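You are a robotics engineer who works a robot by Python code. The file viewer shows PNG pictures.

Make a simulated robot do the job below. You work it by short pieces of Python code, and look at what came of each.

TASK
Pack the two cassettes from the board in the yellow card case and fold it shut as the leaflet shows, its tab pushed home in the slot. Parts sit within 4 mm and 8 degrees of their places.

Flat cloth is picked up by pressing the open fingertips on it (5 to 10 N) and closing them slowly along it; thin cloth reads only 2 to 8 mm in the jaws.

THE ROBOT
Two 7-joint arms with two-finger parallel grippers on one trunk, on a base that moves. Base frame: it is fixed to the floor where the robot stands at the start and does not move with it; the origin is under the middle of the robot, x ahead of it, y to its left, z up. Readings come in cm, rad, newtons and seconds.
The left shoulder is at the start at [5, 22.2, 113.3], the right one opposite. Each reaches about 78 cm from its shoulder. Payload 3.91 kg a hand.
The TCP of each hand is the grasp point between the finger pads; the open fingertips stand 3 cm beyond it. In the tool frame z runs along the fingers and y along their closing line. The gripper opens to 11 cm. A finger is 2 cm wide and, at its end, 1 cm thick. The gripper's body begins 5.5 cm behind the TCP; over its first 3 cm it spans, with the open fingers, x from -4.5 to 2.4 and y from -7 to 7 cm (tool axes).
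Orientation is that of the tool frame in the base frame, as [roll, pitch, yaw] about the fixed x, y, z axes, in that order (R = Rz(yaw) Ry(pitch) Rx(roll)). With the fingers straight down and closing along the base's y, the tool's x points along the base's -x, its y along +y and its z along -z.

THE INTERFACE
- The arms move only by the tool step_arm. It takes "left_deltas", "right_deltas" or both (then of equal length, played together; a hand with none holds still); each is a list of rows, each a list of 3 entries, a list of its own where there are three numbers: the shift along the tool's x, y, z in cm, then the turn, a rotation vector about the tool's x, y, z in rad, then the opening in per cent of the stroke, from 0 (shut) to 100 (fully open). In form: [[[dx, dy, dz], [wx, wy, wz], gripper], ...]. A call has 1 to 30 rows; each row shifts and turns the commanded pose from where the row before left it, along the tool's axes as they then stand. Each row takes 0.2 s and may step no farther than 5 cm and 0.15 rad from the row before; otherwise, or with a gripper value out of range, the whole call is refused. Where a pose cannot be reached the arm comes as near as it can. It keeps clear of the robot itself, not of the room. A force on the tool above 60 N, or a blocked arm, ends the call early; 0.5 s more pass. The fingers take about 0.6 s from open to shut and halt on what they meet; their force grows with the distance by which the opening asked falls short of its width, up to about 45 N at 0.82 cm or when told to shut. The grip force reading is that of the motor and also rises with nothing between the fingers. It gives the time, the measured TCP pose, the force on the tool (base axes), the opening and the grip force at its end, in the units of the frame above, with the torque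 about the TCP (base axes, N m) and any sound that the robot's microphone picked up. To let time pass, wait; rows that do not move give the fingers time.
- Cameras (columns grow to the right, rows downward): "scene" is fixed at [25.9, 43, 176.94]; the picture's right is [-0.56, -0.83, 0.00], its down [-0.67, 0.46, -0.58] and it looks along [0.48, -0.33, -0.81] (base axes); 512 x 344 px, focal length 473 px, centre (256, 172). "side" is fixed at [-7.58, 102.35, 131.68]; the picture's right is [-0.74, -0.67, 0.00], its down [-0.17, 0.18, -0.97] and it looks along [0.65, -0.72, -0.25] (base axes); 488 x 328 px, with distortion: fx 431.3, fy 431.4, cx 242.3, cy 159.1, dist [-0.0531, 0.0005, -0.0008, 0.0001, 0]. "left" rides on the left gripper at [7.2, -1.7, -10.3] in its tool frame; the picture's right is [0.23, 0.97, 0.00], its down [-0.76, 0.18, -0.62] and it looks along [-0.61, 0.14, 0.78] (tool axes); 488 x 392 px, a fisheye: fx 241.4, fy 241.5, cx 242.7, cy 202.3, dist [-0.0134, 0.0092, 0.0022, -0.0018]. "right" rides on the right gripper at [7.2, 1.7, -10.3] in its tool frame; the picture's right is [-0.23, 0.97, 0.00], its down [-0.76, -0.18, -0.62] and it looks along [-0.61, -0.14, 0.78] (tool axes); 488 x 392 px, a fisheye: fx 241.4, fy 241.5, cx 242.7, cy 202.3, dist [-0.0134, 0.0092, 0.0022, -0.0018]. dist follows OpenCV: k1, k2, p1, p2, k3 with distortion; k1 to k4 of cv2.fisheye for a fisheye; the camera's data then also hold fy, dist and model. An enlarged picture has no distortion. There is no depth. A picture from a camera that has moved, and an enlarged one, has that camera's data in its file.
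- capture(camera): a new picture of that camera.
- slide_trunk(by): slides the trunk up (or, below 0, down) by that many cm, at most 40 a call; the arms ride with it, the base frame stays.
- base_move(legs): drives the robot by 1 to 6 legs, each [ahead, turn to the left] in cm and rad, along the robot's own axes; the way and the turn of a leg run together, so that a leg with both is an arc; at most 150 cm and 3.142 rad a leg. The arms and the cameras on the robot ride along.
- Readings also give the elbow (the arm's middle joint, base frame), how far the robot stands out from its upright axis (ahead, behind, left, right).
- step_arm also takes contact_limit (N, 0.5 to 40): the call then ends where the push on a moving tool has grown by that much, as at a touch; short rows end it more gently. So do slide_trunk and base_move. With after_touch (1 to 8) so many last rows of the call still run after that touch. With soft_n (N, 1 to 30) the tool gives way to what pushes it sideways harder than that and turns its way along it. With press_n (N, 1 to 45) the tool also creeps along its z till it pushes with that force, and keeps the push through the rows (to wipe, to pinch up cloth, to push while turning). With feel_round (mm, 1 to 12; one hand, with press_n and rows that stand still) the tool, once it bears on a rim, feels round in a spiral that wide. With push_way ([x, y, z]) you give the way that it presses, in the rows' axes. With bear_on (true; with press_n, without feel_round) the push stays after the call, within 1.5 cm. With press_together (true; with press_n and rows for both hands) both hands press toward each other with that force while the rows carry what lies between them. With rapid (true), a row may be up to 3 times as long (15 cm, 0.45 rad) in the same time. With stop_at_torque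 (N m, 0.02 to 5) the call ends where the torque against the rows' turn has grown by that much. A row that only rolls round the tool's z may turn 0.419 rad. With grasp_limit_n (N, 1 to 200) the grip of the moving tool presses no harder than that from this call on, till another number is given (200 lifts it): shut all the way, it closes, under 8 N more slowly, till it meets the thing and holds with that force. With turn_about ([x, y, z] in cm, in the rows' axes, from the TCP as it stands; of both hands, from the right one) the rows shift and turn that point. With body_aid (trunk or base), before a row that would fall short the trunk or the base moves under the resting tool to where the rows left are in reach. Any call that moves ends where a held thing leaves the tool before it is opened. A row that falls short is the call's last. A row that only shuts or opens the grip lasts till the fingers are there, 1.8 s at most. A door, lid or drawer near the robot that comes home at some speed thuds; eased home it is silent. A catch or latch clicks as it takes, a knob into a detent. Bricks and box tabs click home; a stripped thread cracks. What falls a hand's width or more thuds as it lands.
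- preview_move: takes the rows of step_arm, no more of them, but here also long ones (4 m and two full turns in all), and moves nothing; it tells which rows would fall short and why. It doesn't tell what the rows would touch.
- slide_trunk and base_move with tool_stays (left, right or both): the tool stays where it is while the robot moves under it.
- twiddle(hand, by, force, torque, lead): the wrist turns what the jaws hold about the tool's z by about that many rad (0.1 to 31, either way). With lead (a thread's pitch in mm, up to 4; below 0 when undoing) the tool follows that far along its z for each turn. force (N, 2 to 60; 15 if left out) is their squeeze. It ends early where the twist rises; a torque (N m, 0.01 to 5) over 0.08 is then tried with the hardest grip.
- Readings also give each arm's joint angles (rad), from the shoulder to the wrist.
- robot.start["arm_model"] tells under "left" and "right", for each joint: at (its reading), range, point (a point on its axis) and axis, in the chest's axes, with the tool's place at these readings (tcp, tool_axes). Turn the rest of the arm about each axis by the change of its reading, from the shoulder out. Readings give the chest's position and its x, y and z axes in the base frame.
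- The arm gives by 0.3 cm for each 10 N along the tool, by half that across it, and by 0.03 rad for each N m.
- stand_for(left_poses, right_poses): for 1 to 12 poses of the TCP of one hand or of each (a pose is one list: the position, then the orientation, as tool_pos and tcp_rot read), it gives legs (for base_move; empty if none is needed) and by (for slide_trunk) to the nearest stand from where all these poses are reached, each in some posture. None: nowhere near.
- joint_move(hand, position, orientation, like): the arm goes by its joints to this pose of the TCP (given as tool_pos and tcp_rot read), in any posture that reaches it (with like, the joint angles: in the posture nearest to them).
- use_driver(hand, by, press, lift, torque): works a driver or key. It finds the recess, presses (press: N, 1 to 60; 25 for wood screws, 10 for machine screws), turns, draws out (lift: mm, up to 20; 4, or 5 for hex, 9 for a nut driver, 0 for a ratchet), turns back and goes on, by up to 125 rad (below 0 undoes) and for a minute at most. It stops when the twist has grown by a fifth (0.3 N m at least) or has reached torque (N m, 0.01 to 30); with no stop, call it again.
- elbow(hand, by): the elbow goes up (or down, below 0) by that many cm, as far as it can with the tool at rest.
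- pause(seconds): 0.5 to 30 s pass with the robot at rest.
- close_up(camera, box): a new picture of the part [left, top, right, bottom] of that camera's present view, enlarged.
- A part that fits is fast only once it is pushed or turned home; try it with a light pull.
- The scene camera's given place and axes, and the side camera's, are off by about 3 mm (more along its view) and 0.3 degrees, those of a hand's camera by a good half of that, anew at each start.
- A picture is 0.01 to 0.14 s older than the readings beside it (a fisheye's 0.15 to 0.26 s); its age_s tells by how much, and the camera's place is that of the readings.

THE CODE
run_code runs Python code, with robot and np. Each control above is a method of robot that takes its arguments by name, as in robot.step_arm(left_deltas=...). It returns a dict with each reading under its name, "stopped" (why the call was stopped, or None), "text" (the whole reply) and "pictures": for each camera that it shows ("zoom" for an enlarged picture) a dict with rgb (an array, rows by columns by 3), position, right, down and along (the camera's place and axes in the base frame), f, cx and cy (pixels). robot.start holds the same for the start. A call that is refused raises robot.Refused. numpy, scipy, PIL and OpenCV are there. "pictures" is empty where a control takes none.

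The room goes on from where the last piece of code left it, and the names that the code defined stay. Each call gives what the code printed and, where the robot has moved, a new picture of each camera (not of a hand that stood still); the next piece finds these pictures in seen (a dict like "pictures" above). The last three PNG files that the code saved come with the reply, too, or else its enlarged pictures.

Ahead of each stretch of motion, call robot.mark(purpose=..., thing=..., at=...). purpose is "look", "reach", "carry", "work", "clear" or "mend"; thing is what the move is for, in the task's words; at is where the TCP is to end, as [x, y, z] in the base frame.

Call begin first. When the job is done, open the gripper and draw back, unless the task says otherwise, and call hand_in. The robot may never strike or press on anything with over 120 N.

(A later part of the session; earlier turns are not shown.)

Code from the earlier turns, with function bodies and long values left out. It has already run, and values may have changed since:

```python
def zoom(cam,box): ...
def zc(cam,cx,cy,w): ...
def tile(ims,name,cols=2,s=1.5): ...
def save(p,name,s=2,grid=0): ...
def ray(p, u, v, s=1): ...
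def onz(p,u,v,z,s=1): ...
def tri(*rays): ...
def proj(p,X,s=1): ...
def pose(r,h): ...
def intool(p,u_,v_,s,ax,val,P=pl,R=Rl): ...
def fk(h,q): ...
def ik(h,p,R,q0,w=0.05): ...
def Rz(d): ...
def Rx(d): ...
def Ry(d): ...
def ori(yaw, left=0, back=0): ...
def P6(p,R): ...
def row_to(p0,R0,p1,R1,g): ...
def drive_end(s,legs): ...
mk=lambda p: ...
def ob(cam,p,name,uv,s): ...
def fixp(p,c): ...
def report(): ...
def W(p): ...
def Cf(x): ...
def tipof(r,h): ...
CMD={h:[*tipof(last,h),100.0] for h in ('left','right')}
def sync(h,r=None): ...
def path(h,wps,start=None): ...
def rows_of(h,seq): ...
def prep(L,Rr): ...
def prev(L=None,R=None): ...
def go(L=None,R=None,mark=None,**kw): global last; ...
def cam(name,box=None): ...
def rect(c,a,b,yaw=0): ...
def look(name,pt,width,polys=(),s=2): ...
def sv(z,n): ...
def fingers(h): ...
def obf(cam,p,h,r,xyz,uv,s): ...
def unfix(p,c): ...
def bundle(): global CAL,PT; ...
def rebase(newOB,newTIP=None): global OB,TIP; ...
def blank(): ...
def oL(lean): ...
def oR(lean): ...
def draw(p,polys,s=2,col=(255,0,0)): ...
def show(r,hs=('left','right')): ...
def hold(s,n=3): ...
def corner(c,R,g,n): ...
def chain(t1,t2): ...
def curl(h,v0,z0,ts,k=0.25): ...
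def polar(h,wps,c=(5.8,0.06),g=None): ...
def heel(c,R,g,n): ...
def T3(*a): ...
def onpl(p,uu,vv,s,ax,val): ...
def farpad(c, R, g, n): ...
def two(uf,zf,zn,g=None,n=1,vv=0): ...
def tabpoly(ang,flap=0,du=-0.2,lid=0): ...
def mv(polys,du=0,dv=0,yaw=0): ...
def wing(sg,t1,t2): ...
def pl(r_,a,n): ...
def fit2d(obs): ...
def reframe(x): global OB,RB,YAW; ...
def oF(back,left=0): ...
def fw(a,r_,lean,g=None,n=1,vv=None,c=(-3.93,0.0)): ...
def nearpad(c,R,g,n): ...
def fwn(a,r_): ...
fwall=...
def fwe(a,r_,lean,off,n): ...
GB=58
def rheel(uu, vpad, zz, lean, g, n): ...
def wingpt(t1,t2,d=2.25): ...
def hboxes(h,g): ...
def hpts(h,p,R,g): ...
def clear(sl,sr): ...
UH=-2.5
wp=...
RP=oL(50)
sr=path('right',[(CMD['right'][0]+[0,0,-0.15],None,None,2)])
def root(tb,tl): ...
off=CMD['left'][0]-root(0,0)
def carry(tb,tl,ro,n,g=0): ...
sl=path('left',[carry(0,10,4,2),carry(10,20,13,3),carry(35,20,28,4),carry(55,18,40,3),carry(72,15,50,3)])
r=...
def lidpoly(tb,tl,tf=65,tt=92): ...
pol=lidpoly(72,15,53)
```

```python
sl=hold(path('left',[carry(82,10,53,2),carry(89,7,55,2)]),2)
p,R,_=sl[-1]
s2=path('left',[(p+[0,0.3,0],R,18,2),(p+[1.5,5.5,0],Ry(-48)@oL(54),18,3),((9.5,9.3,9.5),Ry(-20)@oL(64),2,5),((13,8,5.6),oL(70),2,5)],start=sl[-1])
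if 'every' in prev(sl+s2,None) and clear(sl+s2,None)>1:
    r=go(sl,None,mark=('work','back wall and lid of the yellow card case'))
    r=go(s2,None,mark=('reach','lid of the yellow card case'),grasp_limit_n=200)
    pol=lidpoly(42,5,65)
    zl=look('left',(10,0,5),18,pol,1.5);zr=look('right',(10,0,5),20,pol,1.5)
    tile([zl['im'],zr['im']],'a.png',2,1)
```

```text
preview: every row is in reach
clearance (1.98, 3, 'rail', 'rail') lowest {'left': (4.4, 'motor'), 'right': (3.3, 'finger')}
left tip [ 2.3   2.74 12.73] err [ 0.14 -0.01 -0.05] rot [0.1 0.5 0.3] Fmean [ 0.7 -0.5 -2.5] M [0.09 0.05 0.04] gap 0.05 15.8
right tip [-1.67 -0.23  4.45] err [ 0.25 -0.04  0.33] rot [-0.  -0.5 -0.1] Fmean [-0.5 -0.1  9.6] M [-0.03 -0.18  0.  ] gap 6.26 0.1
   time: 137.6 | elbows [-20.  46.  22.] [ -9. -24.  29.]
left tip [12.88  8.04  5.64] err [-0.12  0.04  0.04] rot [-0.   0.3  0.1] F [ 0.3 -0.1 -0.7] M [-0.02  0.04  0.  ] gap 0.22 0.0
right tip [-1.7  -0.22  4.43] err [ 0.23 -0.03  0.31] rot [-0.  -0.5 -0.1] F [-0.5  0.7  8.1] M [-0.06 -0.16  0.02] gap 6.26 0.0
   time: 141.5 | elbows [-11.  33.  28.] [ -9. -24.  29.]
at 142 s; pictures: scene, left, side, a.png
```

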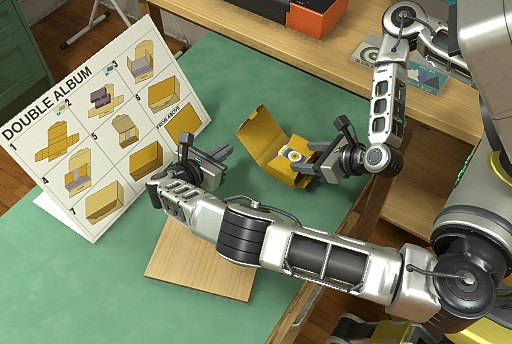

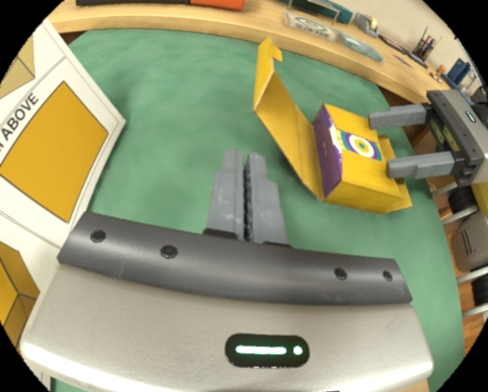

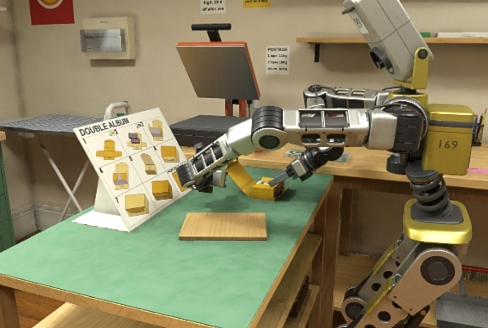

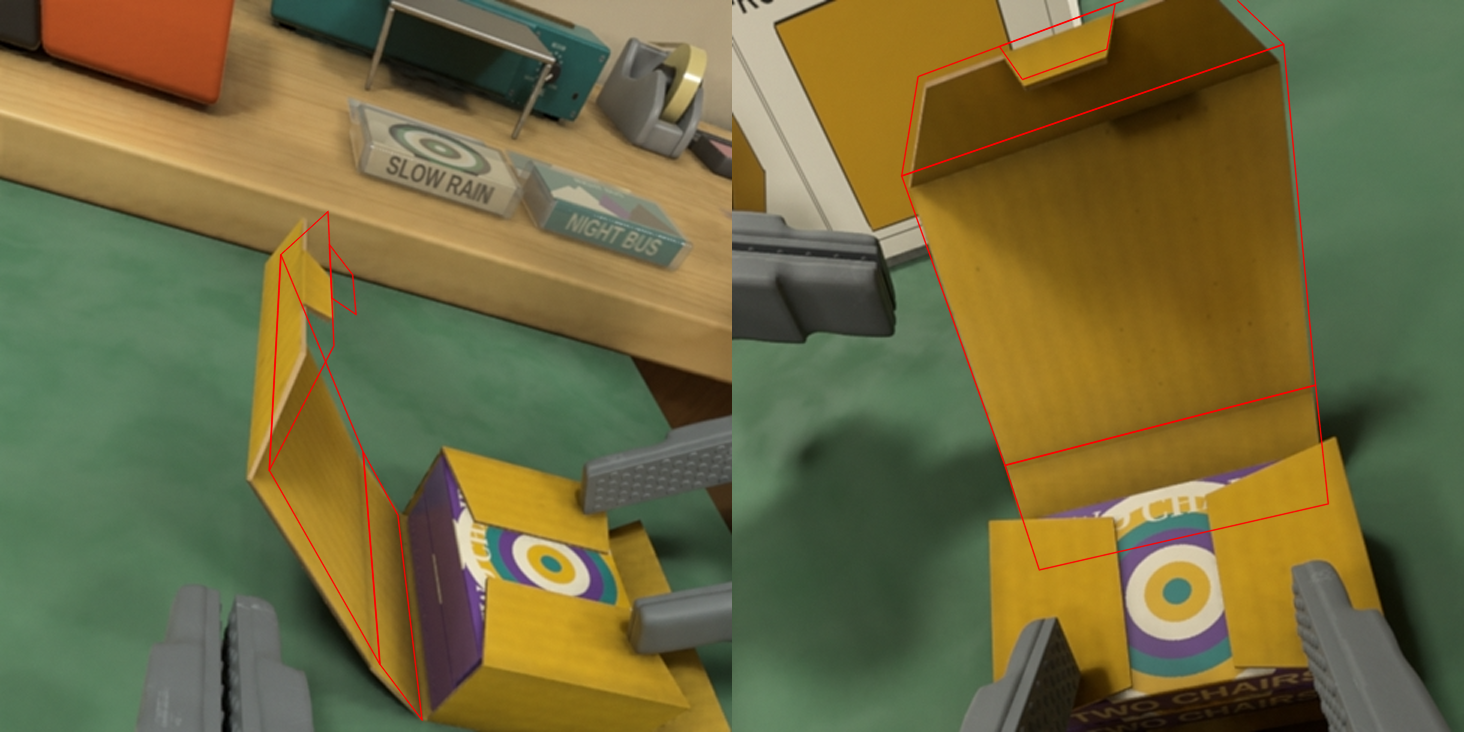

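```python
RL=oL(70);VT=2.0
def onlid(tb,tl,d,n,g=2,R=None,pen=0):
    R=RL if R is None else R
    a,b=np.radians([tb,tb+tl]);e=np.array([np.cos(b),0,np.sin(b)]);nin=np.array([-np.sin(b),0,np.cos(b)])
    c=np.array([3.95+3.9*np.cos(a),0,.06+3.9*np.sin(a)])+d*e-(.06-pen)*nin
    y0=g*0.055
    pts=[(x,sg*(y0+t),z) for x in(-.9,.9) for sg in(1,-1) for t,zs_ in((.85,(-.1,-2.7)),(1.3,np.linspace(-2.8,-6,17))) for z in zs_]+[(x,sg*(y0+.3),0) for x in(-1,1) for sg in (1,-1)]
    Q=np.array(pts)@R.T;Q=Q[Q[:,1]+VT<=5.72];k=Q[np.argmax(Q@nin)]
    p=c-k;p[1]=VT;return (p,R,g,n)
wp=[onlid(41,4,6.9,4,pen=-.6),onlid(58,8,6.9,3),onlid(76,10,6.9,3),onlid(88,17,4.6,3),onlid(90,35,3.9,3),onlid(90,50,4.2,3)]
for w in wp: print(w[0])
sl=path('left',wp)
def cardclear(h,state,polys):
    pts=np.concatenate([np.linspace(np.linspace(p[0],p[1],8),np.linspace(p[3],p[2],8),25).reshape(-1,3) for p in polys])
    L=(pts-state[0])@state[1]
    return min((round(float(np.linalg.norm(np.maximum(np.abs(L-c)-e,0),axis=1).min()),2),m) for m,c,e in hboxes(h,state[2]))
rs=[CMD['right'][0]+[0.2,0,0.3],CMD['right'][1],GB]
print([cardclear('right',rs,lidpoly(90,t,63)) for t in (45,50,55)])
if 'every' in prev(sl,None) and clear(sl,None)>1:
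    r=go(hold(sl,2),None,mark=('work','lid of the yellow card case'))
    pol=lidpoly(90,50,63)+fwall(45)
    zl=look('left',(0,3,5),18,pol,1.5);zr=look('right',(0,0,6),18,pol,1.5)
    tile([zl['im'],zr['im']],'a.png',2,1)
    sv(look('side',(0,3,5),22,pol,2.5),'b');sv(look('scene',(0,0,5),24,pol,2.5),'c')
```

```text
[13.65  2.    4.75]
[10.29  2.    7.36]
[6.84 2.   8.44]
[4.36 2.   8.3 ]
[2.72 2.   8.  ]
[1.73 2.   7.52]
[(1.38, 'finger2'), (0.57, 'finger2'), (0.0, 'finger2')]
preview: every row is in reach
clearance (2.69, 18, 'finger', 'finger') lowest {'left': (3.55, 'motor'), 'right': (3.3, 'finger')}
left tip [1.72 1.92 7.43] err [-0.01 -0.08 -0.09] rot [0.  0.1 0.3] Fmean [1.1 0.8 0.2] M [ 0.02 -0.02 -0.01] gap 0.21 0.1
right tip [-1.7  -0.21  4.43] err [ 0.23 -0.02  0.31] rot [-0.  -0.5 -0.1] Fmean [-0.3  0.3  8.8] M [-0.02 -0.17  0.  ] gap 6.26 0.1
   time: 145.8 | elbows [-14.  38.  34.] [ -9. -24.  29.]
at 146 s; pictures: scene, left, side, a.png, b.png, c.png
```

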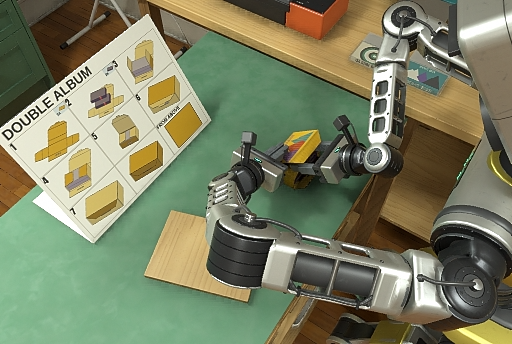

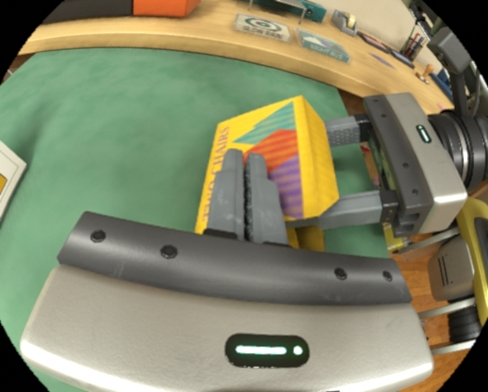

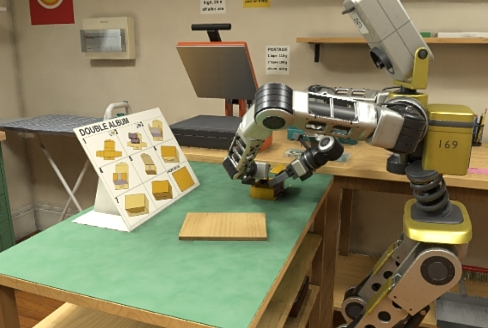

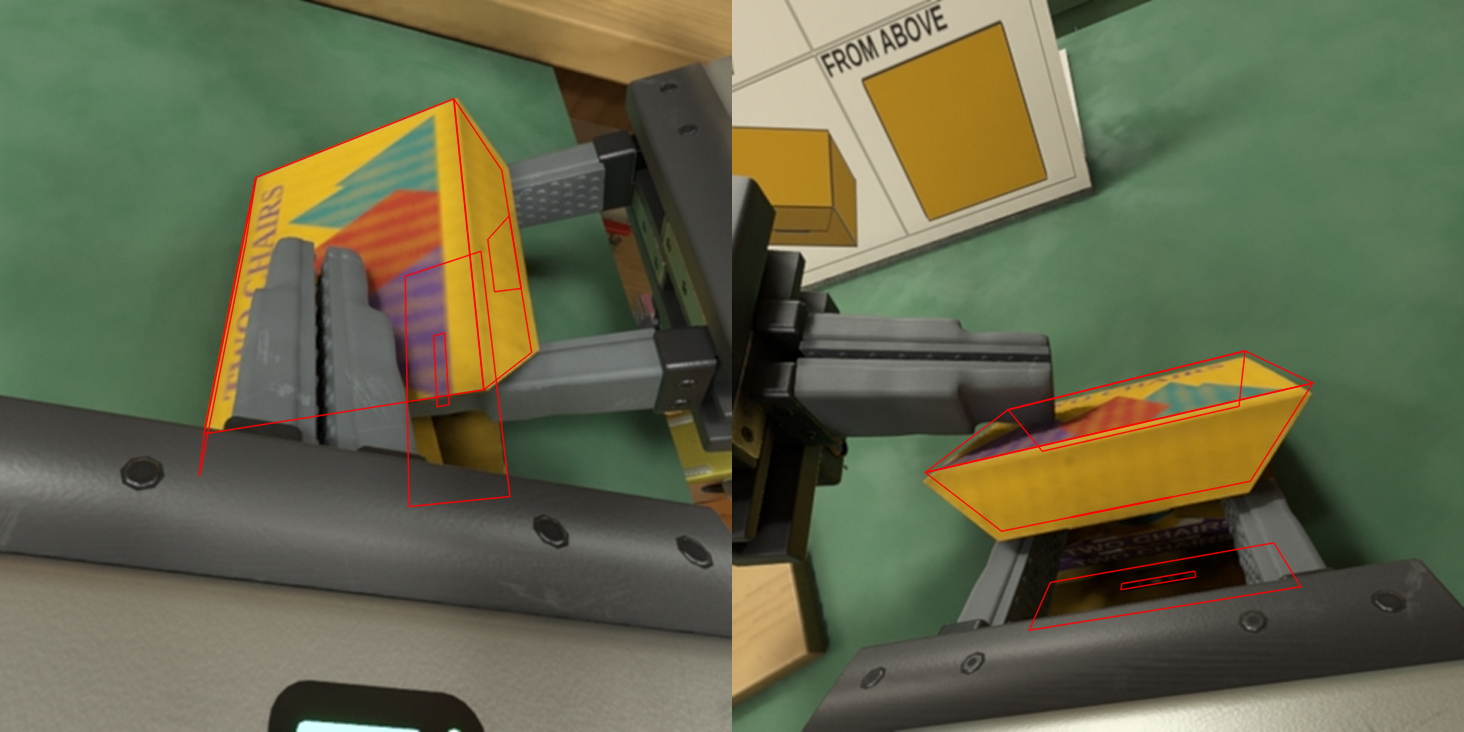

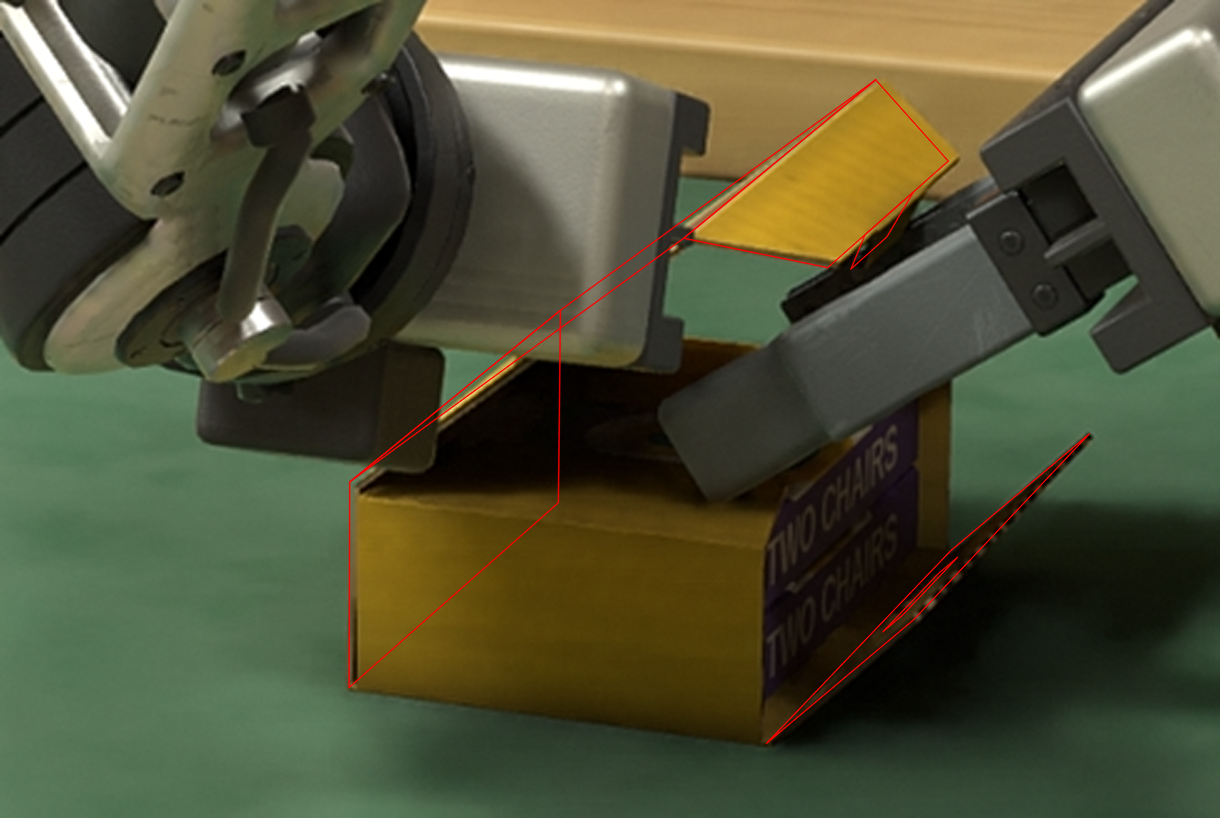

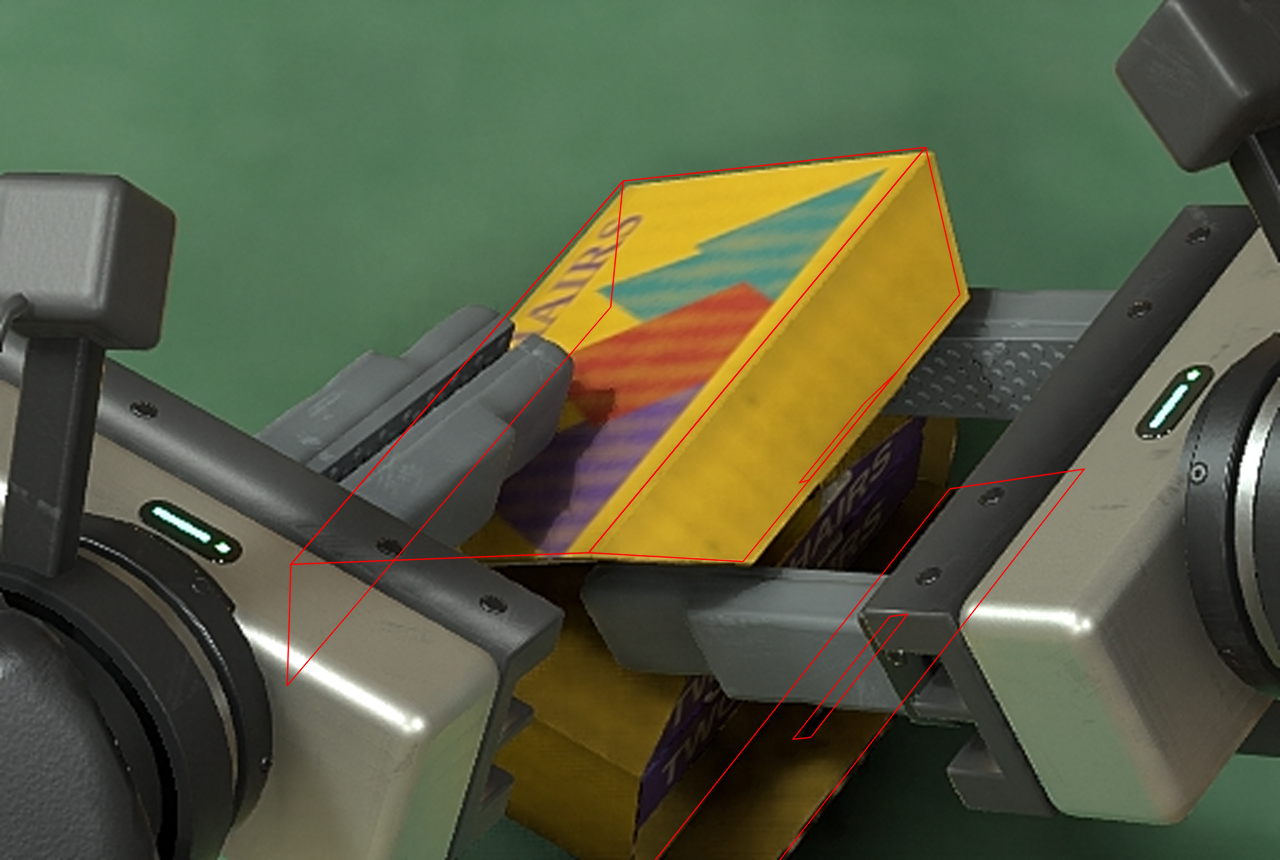

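```python
GW=88
sr=path('right',[rheel(-2.45,-3.38,4.0,55,GB,2),rheel(-3.1,-3.38,4.5,55,GB,2),rheel(-7.6,-3.3,4.2,57,GB,4),corner((-7.9,0,3.6),oF(60),GW,3),corner((-7.1,0,2.0),oF(60),GW,3)])
sl=path('left',[(None,None,None,5),onlid(90,58,4.25,4),onlid(90,69,4.35,4)])
if 'every' in prev(sl,sr) and clear(sl,sr)>1:
    r=go(sl,hold(sr,2),mark=('reach','front wall of the yellow card case','right'))
    pol=lidpoly(90,69,63)+fwall(45)
    zl=look('left',(-2,3,4),18,pol,1.5);zr=look('right',(-3,0,3),16,pol,1.5)
    tile([zl['im'],zr['im']],'a.png',2,1)
    sv(look('side',(-2,3,3),18,pol+wing(1,90,90),2.5),'b');sv(look('scene',(-2,0,3),20,pol,2.5),'c')
```

```text
preview: every row is in reach
clearance (2.29, 1, 'finger', 'finger') lowest {'left': (5.19, 'motor'), 'right': (0.27, 'finger')}
left tip [0.87 1.88 6.41] err [-0.   -0.12  0.03] rot [-0.   0.2  0.2] Fmean [ 1.  -0.5  1.2] M [-0.02  0.02  0.  ] gap 0.22 0.1
right tip [-7.35  0.06  1.09] err [ 0.25  0.06 -0.05] rot [0.2 0.1 0. ] Fmean [-0.  -0.1  0.2] M [-0.   -0.01 -0.01] gap 9.69 0.0
   time: 149.5 | elbows [-14.  38.  33.] [ -9. -17.  28.]
at 149 s; pictures: scene, right, left, side, a.png, b.png, c.png
```

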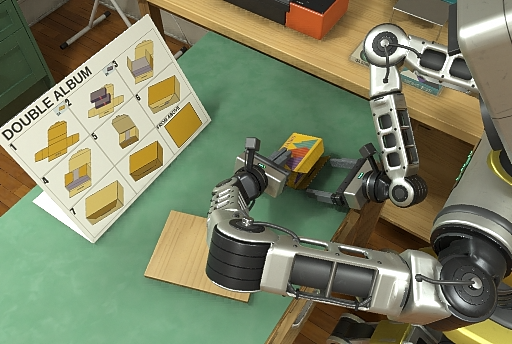

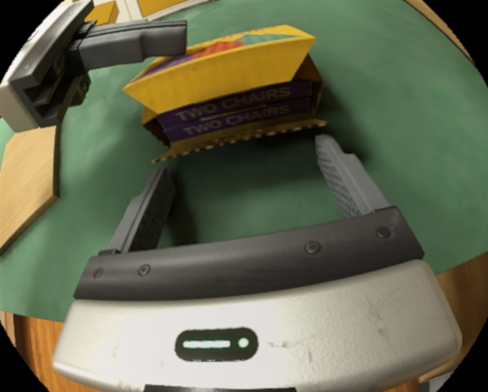

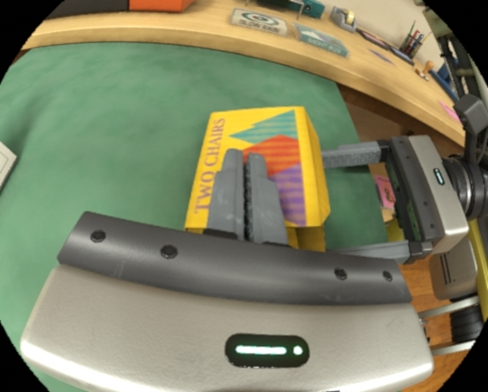

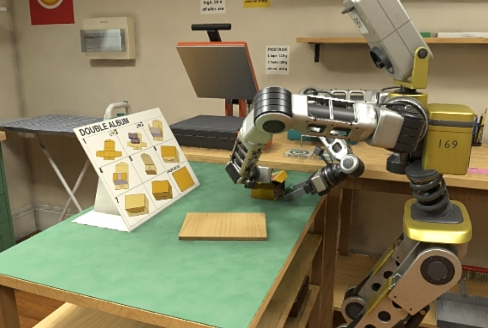

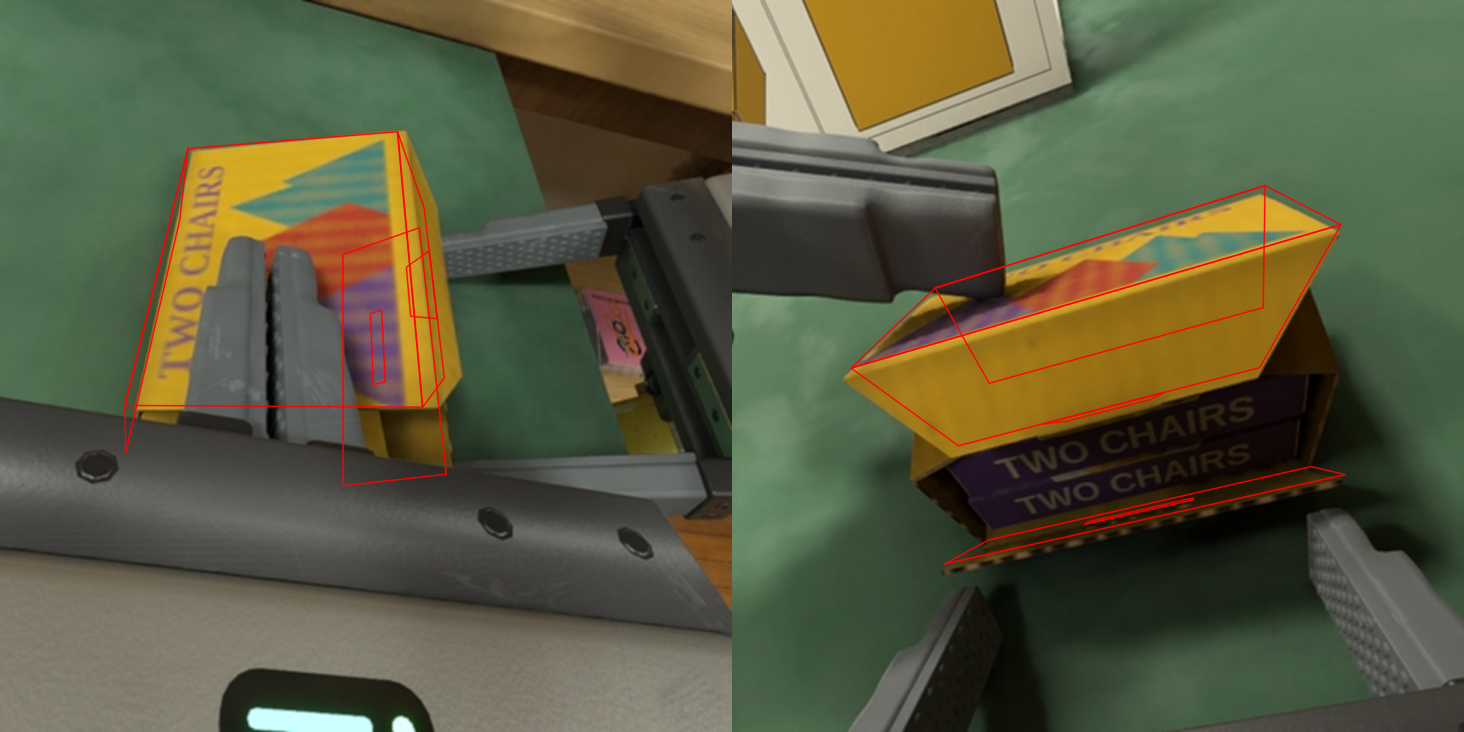

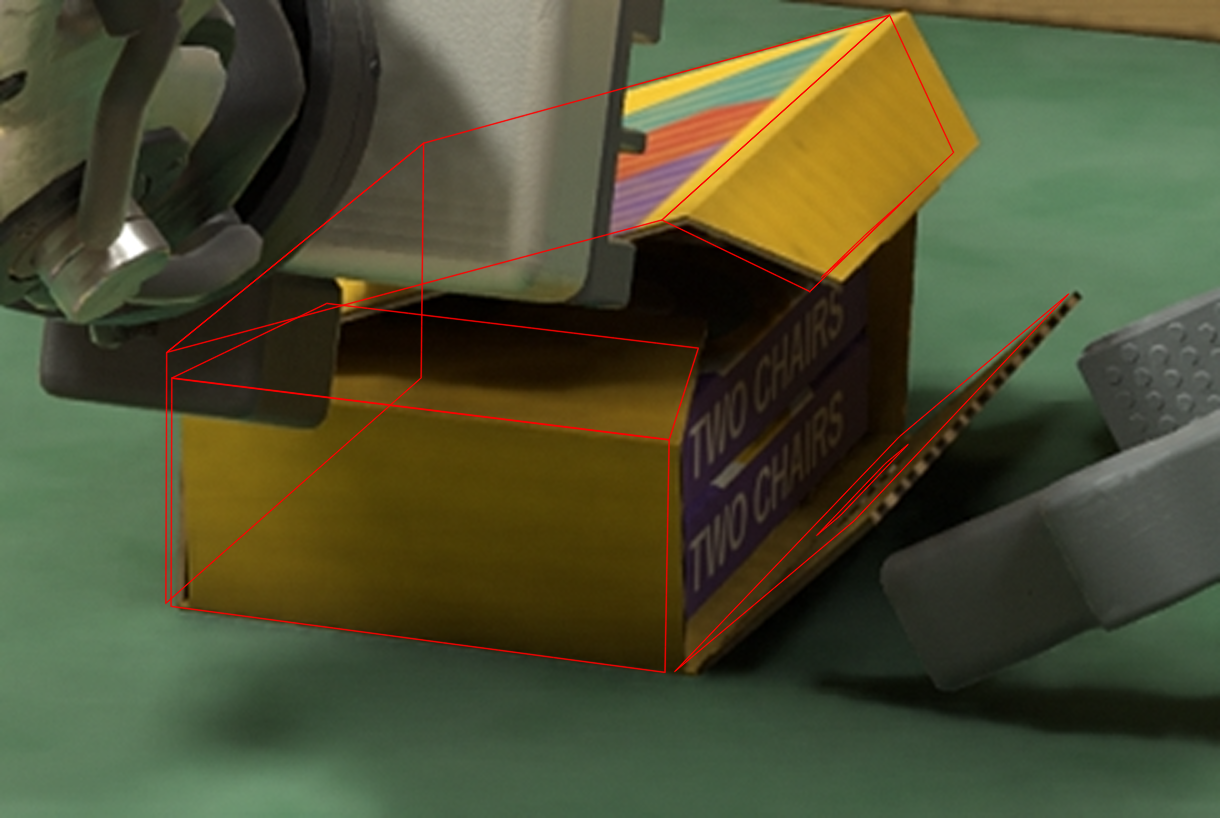

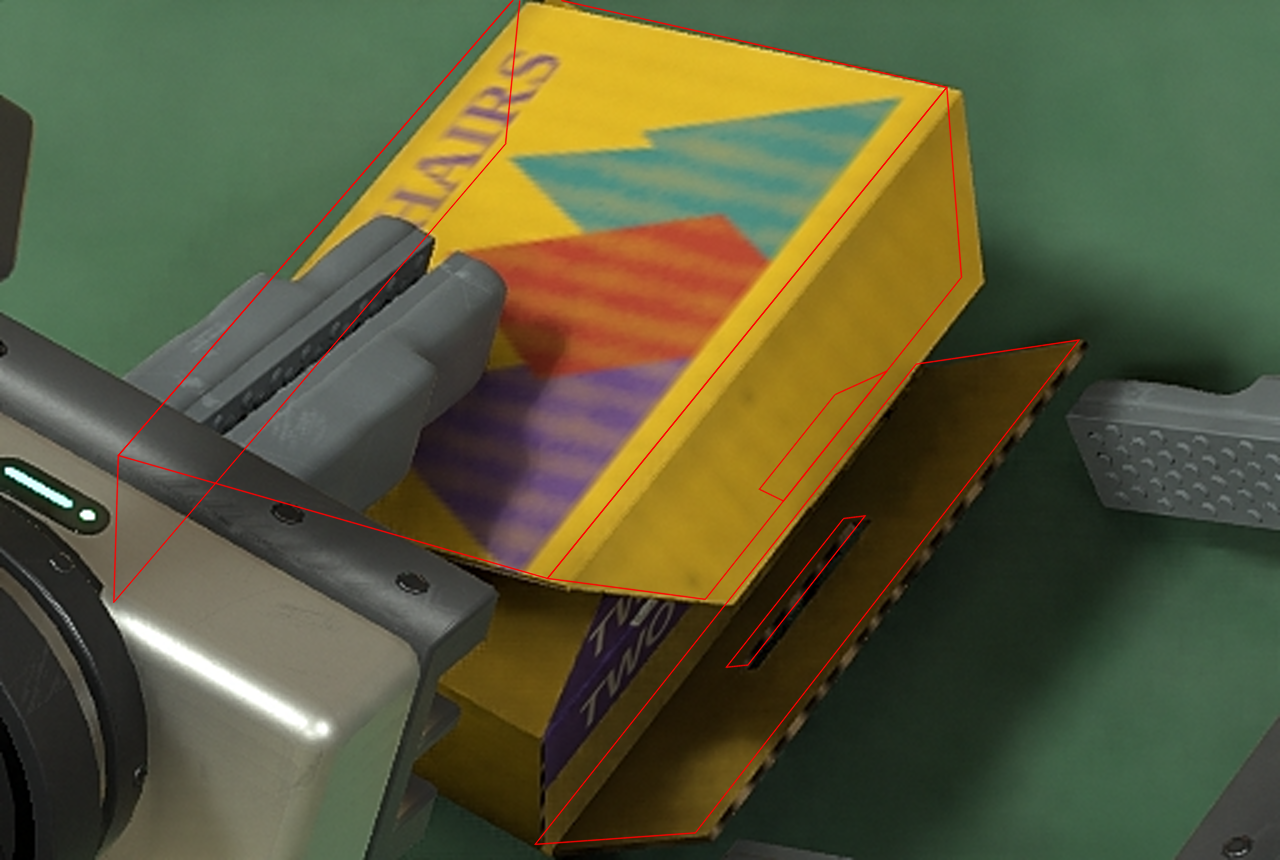

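```python
reframe([-0.2,0.0,0.55])
cc=(-4.03,0.04)
sr=path('right',[fw(46,2.72,60,GW,2,0,cc),fw(60,2.66,60,GW,2,0,cc),fw(76,2.58,60,GW,2,0,cc),fw(90.5,2.48,60,GW,3,0,cc)])
if 'every' in prev(None,sr) and clear(None,sr)>1:
    r=go(None,hold(sr,2),mark=('work','front wall of the yellow card case'))
    pol=lidpoly(90,69,57)+fwall(90)
    zl=look('left',(-2,3,4),18,pol,1.5);zr=look('right',(-3,0,3),16,pol,1.5)
    tile([zl['im'],zr['im']],'a.png',2,1)
    sv(look('side',(-2,3,3),16,pol+wing(1,90,90),2.5),'b')
```

```text
preview: every row is in reach
clearance (5.18, 8, 'finger2', 'finger') lowest {'left': (5.19, 'motor'), 'right': (0.26, 'finger')}
left tip [1.09 1.9  6.41] err [-0.   -0.09  0.03] rot [-0.   0.1  0.2] Fmean [ 1.2 -0.2  0.4] M [-0.04 -0.02  0.01] gap 0.21 0.0
right tip [-4.43  0.04  1.43] err [ 0.08  0.04 -0.22] rot [ 0.  -0.   0.1] Fmean [-1.7 -0.3  0.5] M [ 0.04 -0.03  0.03] gap 9.69 0.1
   time: 151.7 | elbows [-13.  39.  33.] [ -9. -18.  30.]
at 152 s; pictures: scene, right, side, a.png, b.png
```

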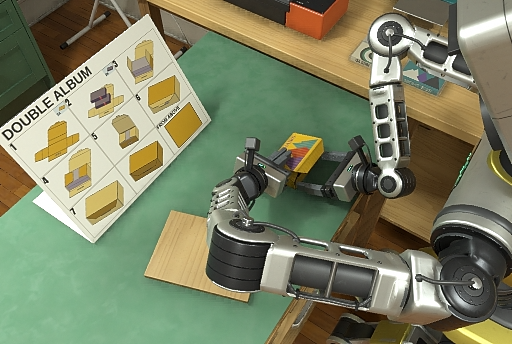

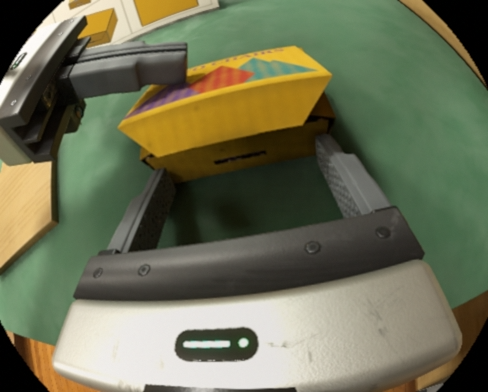

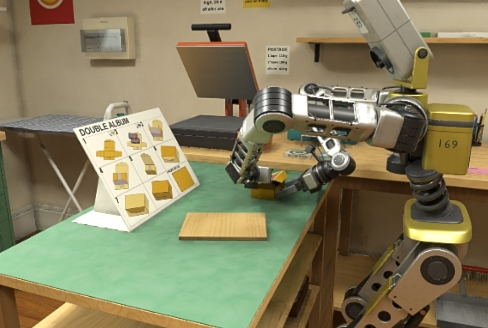

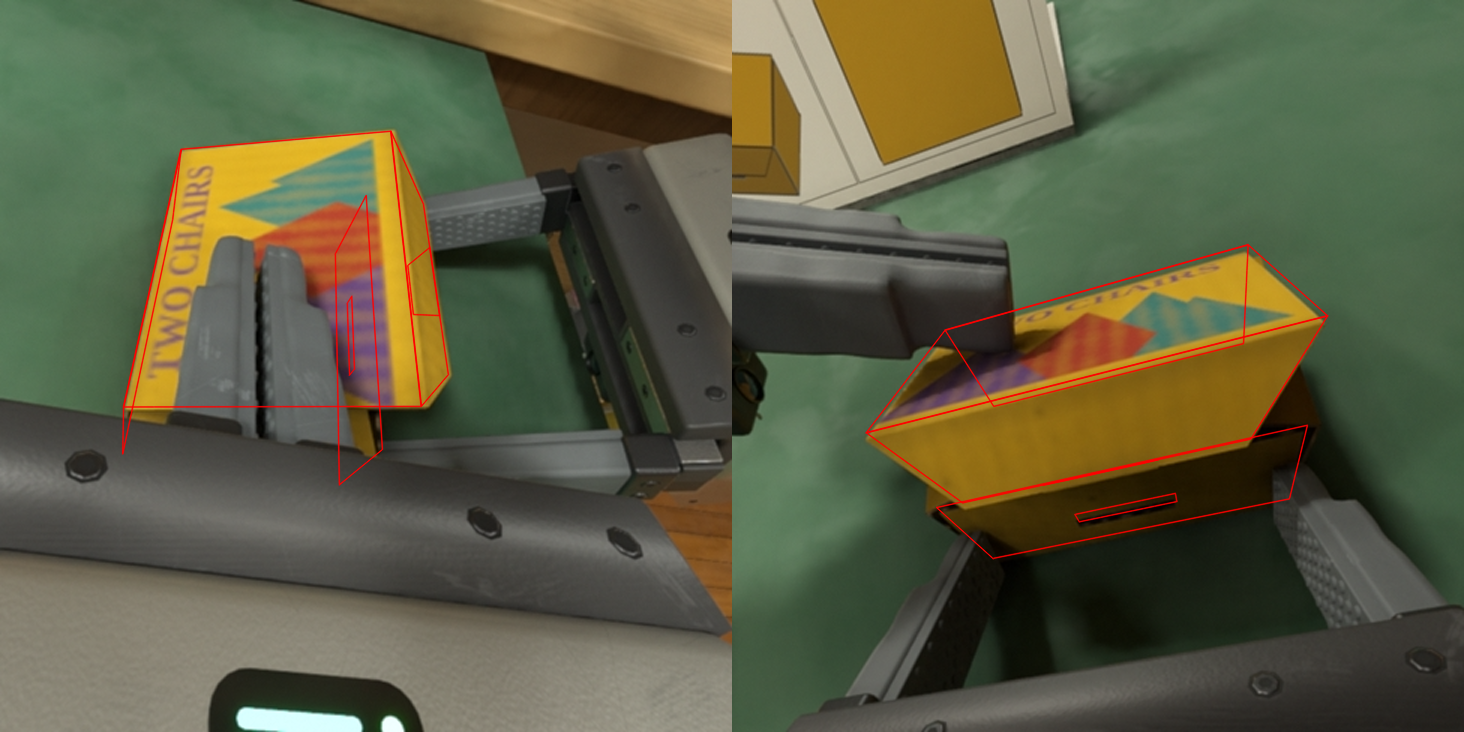

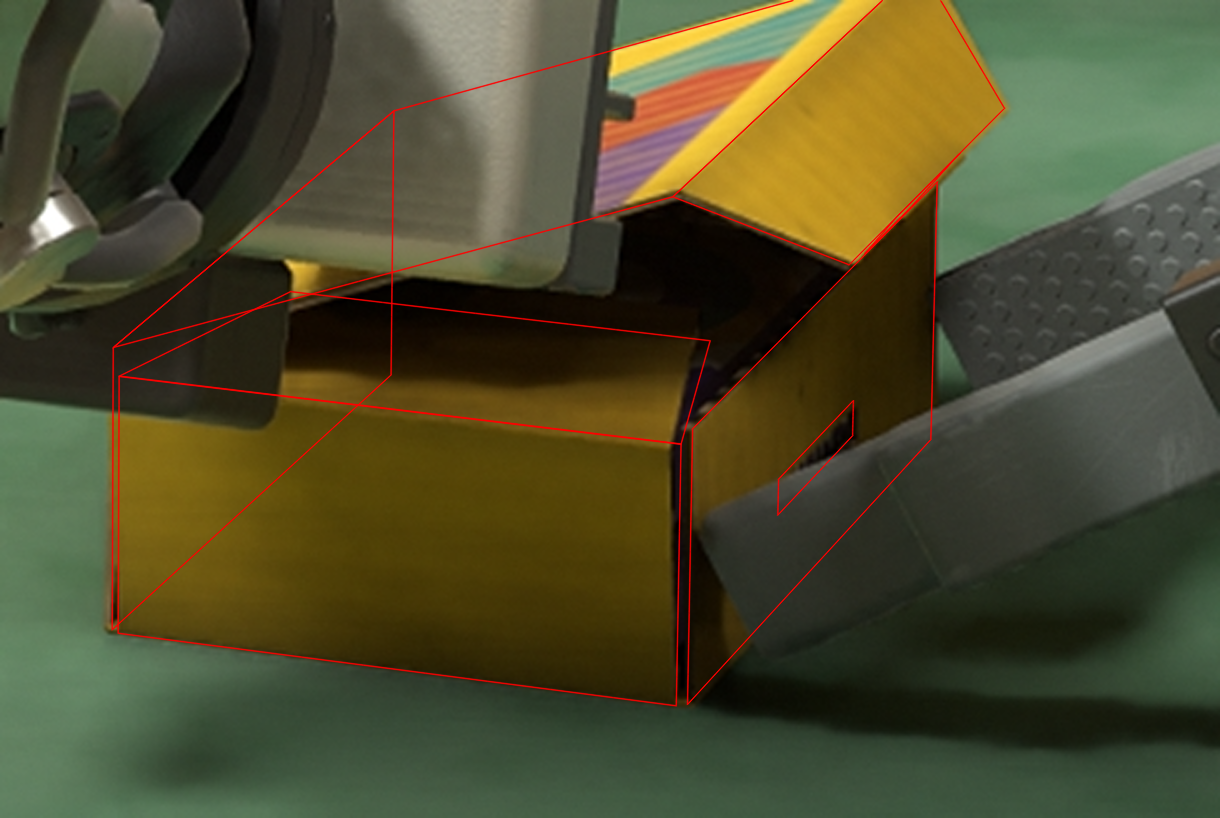

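```python
sl=path('left',[onlid(90,80,4.25,3),onlid(90,90,4.35,3,pen=0.22)])
if 'every' in prev(sl,None) and clear(sl,None)>1:
    r=go(hold(sl,3),None,mark=('work','lid of the yellow card case'))
    pol=lidpoly(90,90,57)+fwall(90)
    zl=look('left',(-2,3,4),18,pol,1.5);zr=look('right',(-3,0,3),15,pol,1.5)
    tile([zl['im'],zr['im']],'a.png',2,1)
    sv(look('side',(-3,3,2.5),12,[],2.5),'b');sv(look('scene',(-2,0,3),18,pol,2.5),'c')
```

```text
preview: every row is in reach
clearance (3.25, 5, 'finger2', 'finger') lowest {'left': (3.54, 'motor'), 'right': (0.79, 'finger')}
left tip [0.01 1.95 4.82] err [-0.   -0.05  0.08] rot [-0.1  0.   0.2] Fmean [-0.1 -0.5  2. ] M [-0.06 -0.02  0.01] gap 0.22 0.0
right tip [-4.44  0.02  1.41] err [ 0.07  0.02 -0.24] rot [-0. -0. -0.] Fmean [-1.3  0.3  0.5] M [-0.   -0.01  0.04] gap 9.69 0.3
   time: 153.6 | elbows [-13.  39.  32.] [ -9. -18.  30.]
at 154 s; pictures: scene, left, side, a.png, b.png, c.png
```

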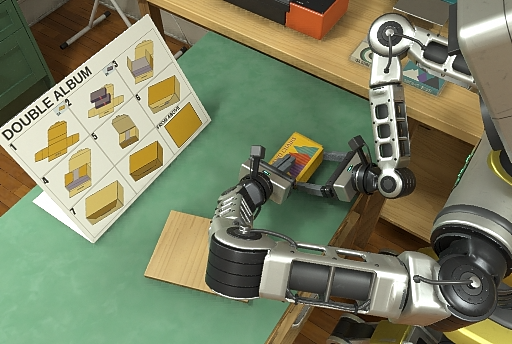

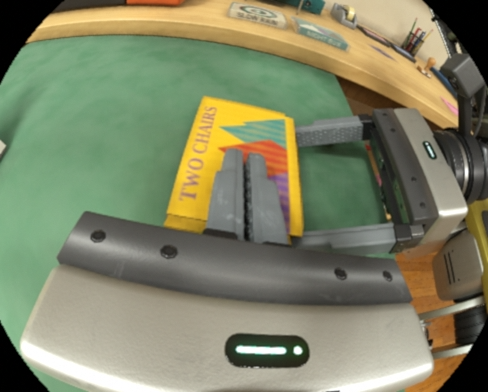

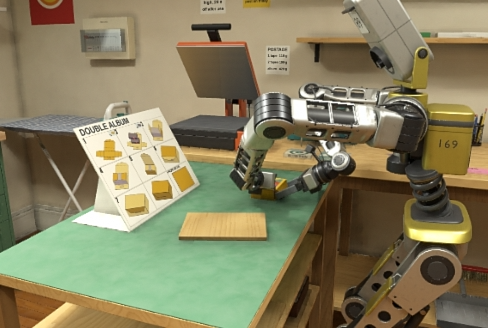

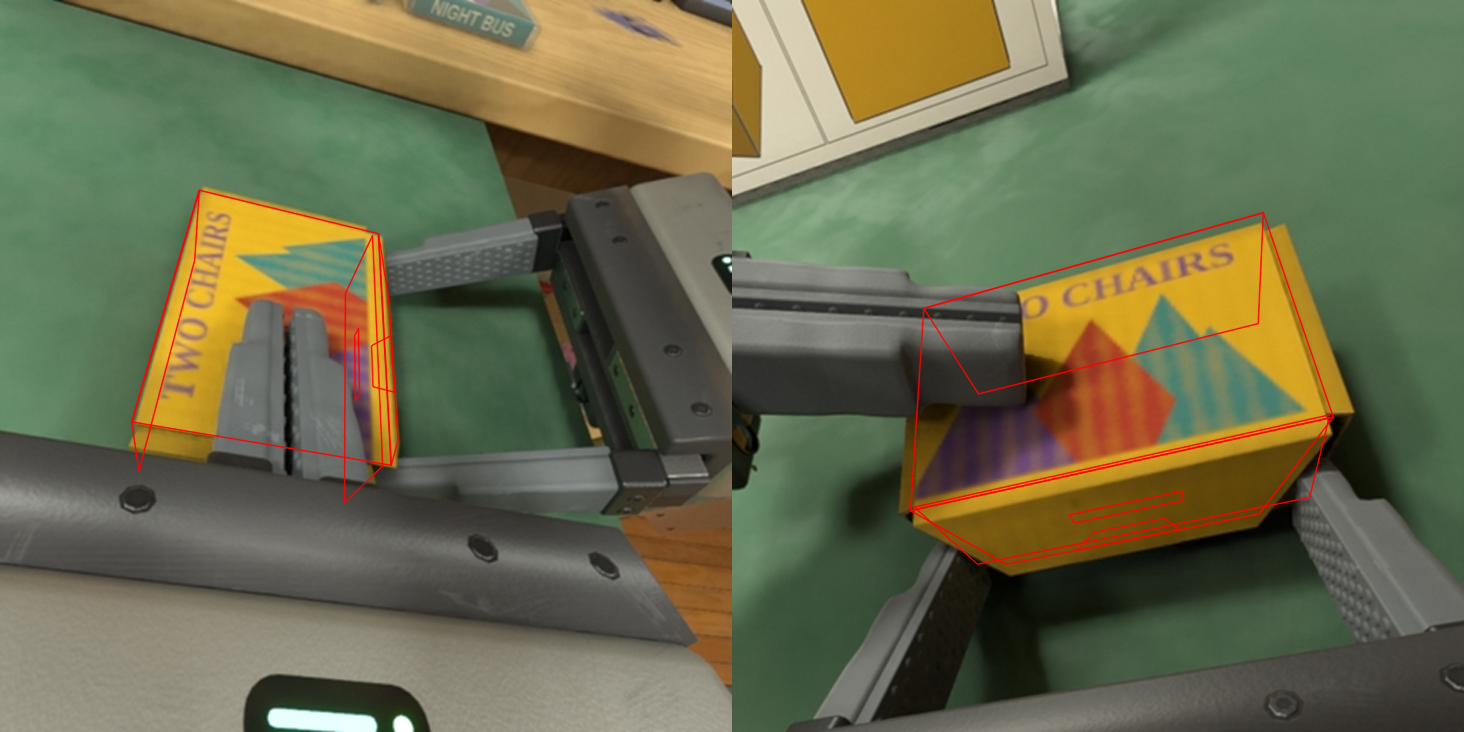

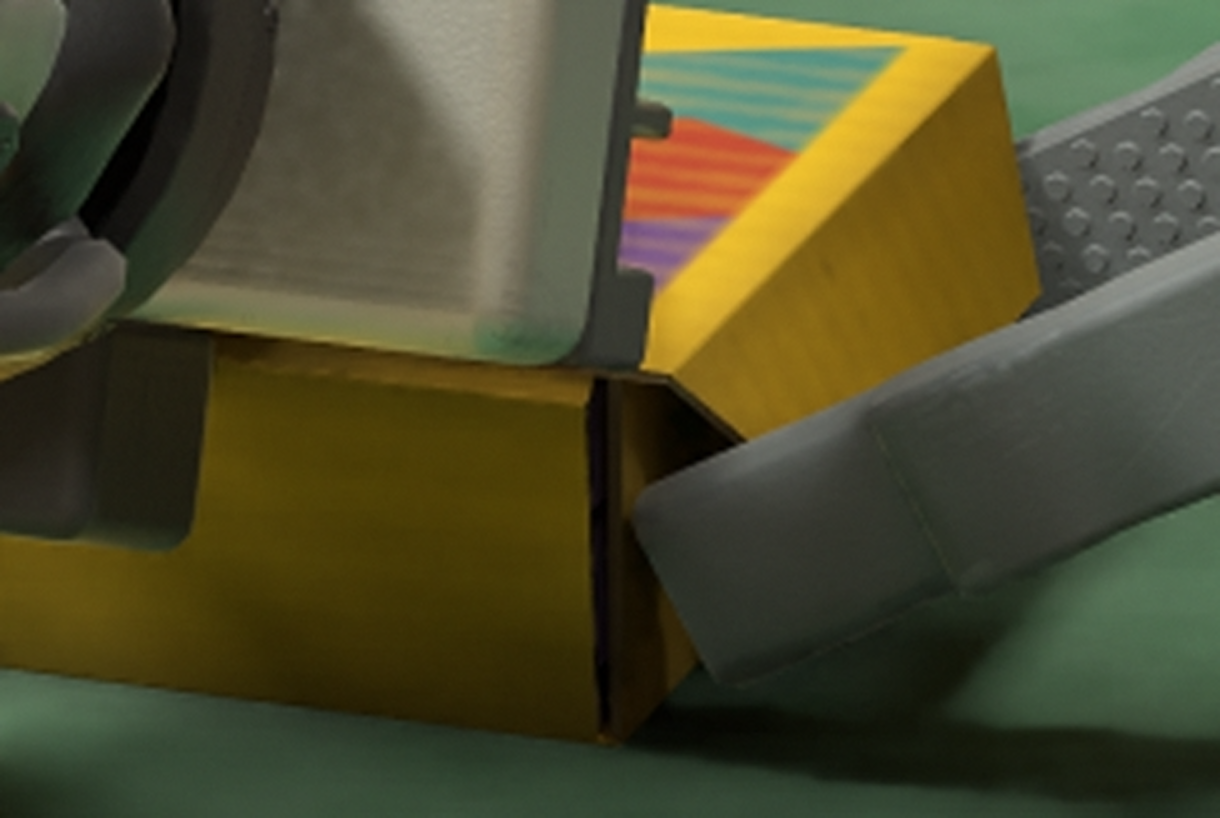

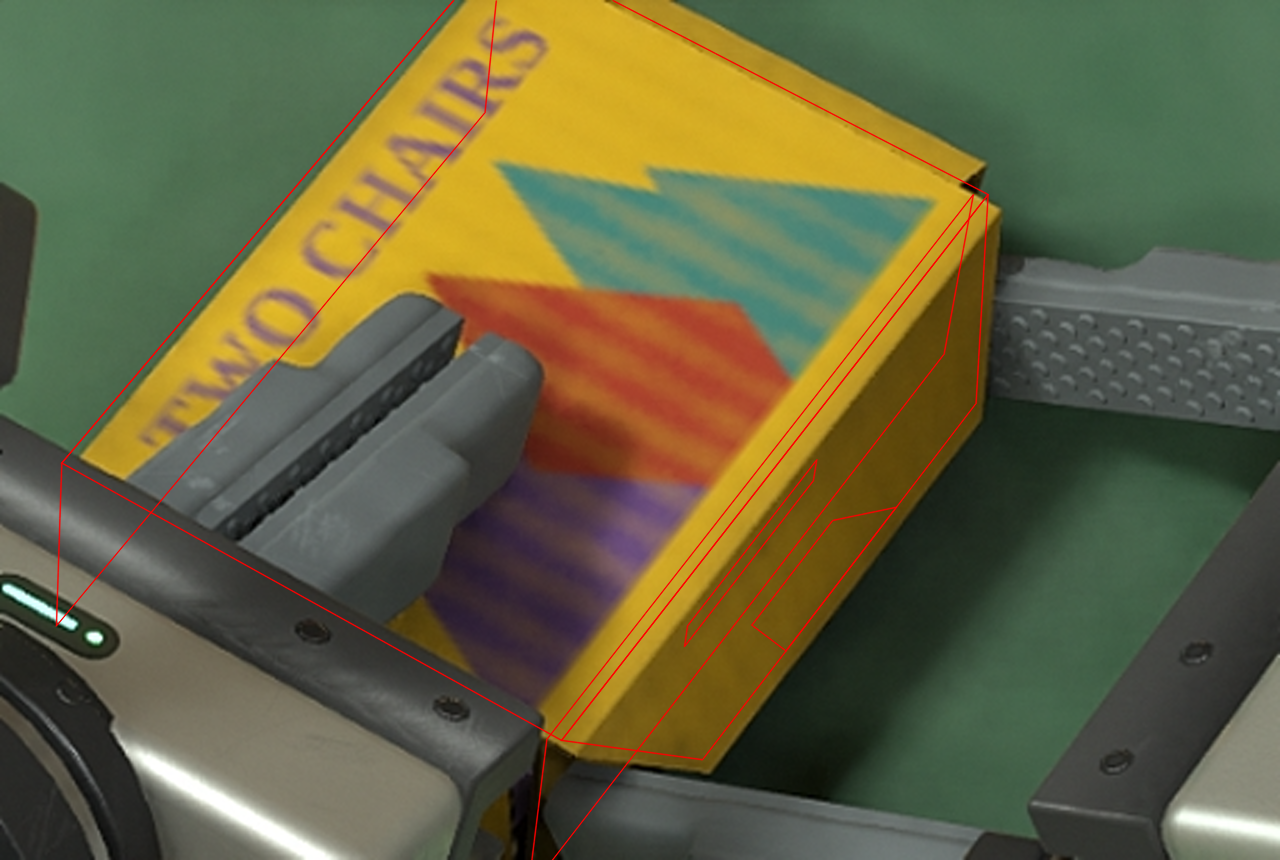

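```python
sl=path('left',[(CMD['left'][0]+[0.17,0,-0.03],None,None,2),(CMD['left'][0]+[0.18,0,-0.35],None,None,2)])
r=go(sl,None,mark=('work','lid of the yellow card case'))
sr=path('right',[corner((-5.2,0,2.45),oF(60),GW,2),corner((-6.2,0,2.45),oF(60),GW,2),corner((-6.1,0,2.45),oF(60),22,3),corner((-5.65,0,2.45),oF(60),22,2)])
if 'every' in prev(None,sr) and clear(None,sr)>1:
    r=go(None,hold(sr,2),mark=('reach','closing flap of the yellow card case'))
    pol=lidpoly(90,90,57)+fwall(88)
    zl=look('left',(-2,3,4),18,pol,1.5);zr=look('right',(-3,0,3),15,pol,1.5)
    tile([zl['im'],zr['im']],'a.png',2,1)
    zs=look('side',(-4,2,2.2),9,pol,2.5);sv(zs,'b');save(np.clip(zs['rgb']*1.7,0,255).astype(np.uint8),'c.png',2.5)
```

```text
left tip [0.16 1.87 4.73] err [-0.03 -0.13  0.34] rot [-0.6 -0.1  0.1] F [0.2 0.  8.4] M [-0.19 -0.    0.02] gap 0.22 0.1
right tip [-4.43  0.02  1.41] err [ 0.07  0.02 -0.24] rot [-0.  -0.1 -0.1] F [-1.6 -0.2 -0.3] M [-0.01 -0.02  0.  ] gap 9.69 0.3
   time: 154.9 | elbows [-13.  39.  32.] [ -9. -18.  30.]
preview: every row is in reach
clearance (3.75, 0, 'finger2', 'finger') lowest {'left': (3.19, 'motor'), 'right': (0.72, 'finger')}
left tip [0.16 1.87 4.73] err [-0.03 -0.13  0.34] rot [-0.6 -0.  -0.1] Fmean [-0.1  0.2  8.1] M [-0.18 -0.02 -0.03] gap 0.22 0.0
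right tip [-5.94 -0.04  1.52] err [ 0.21 -0.04 -0.06] rot [-0.  -0.2 -0. ] Fmean [-0.2 -0.1  0.3] M [ 0.01 -0.01  0.02] gap 2.37 0.1
   time: 157.9 | elbows [-13.  39.  32.] [ -9. -17.  30.]
at 158 s; pictures: scene, right, side, a.png, b.png, c.png
```

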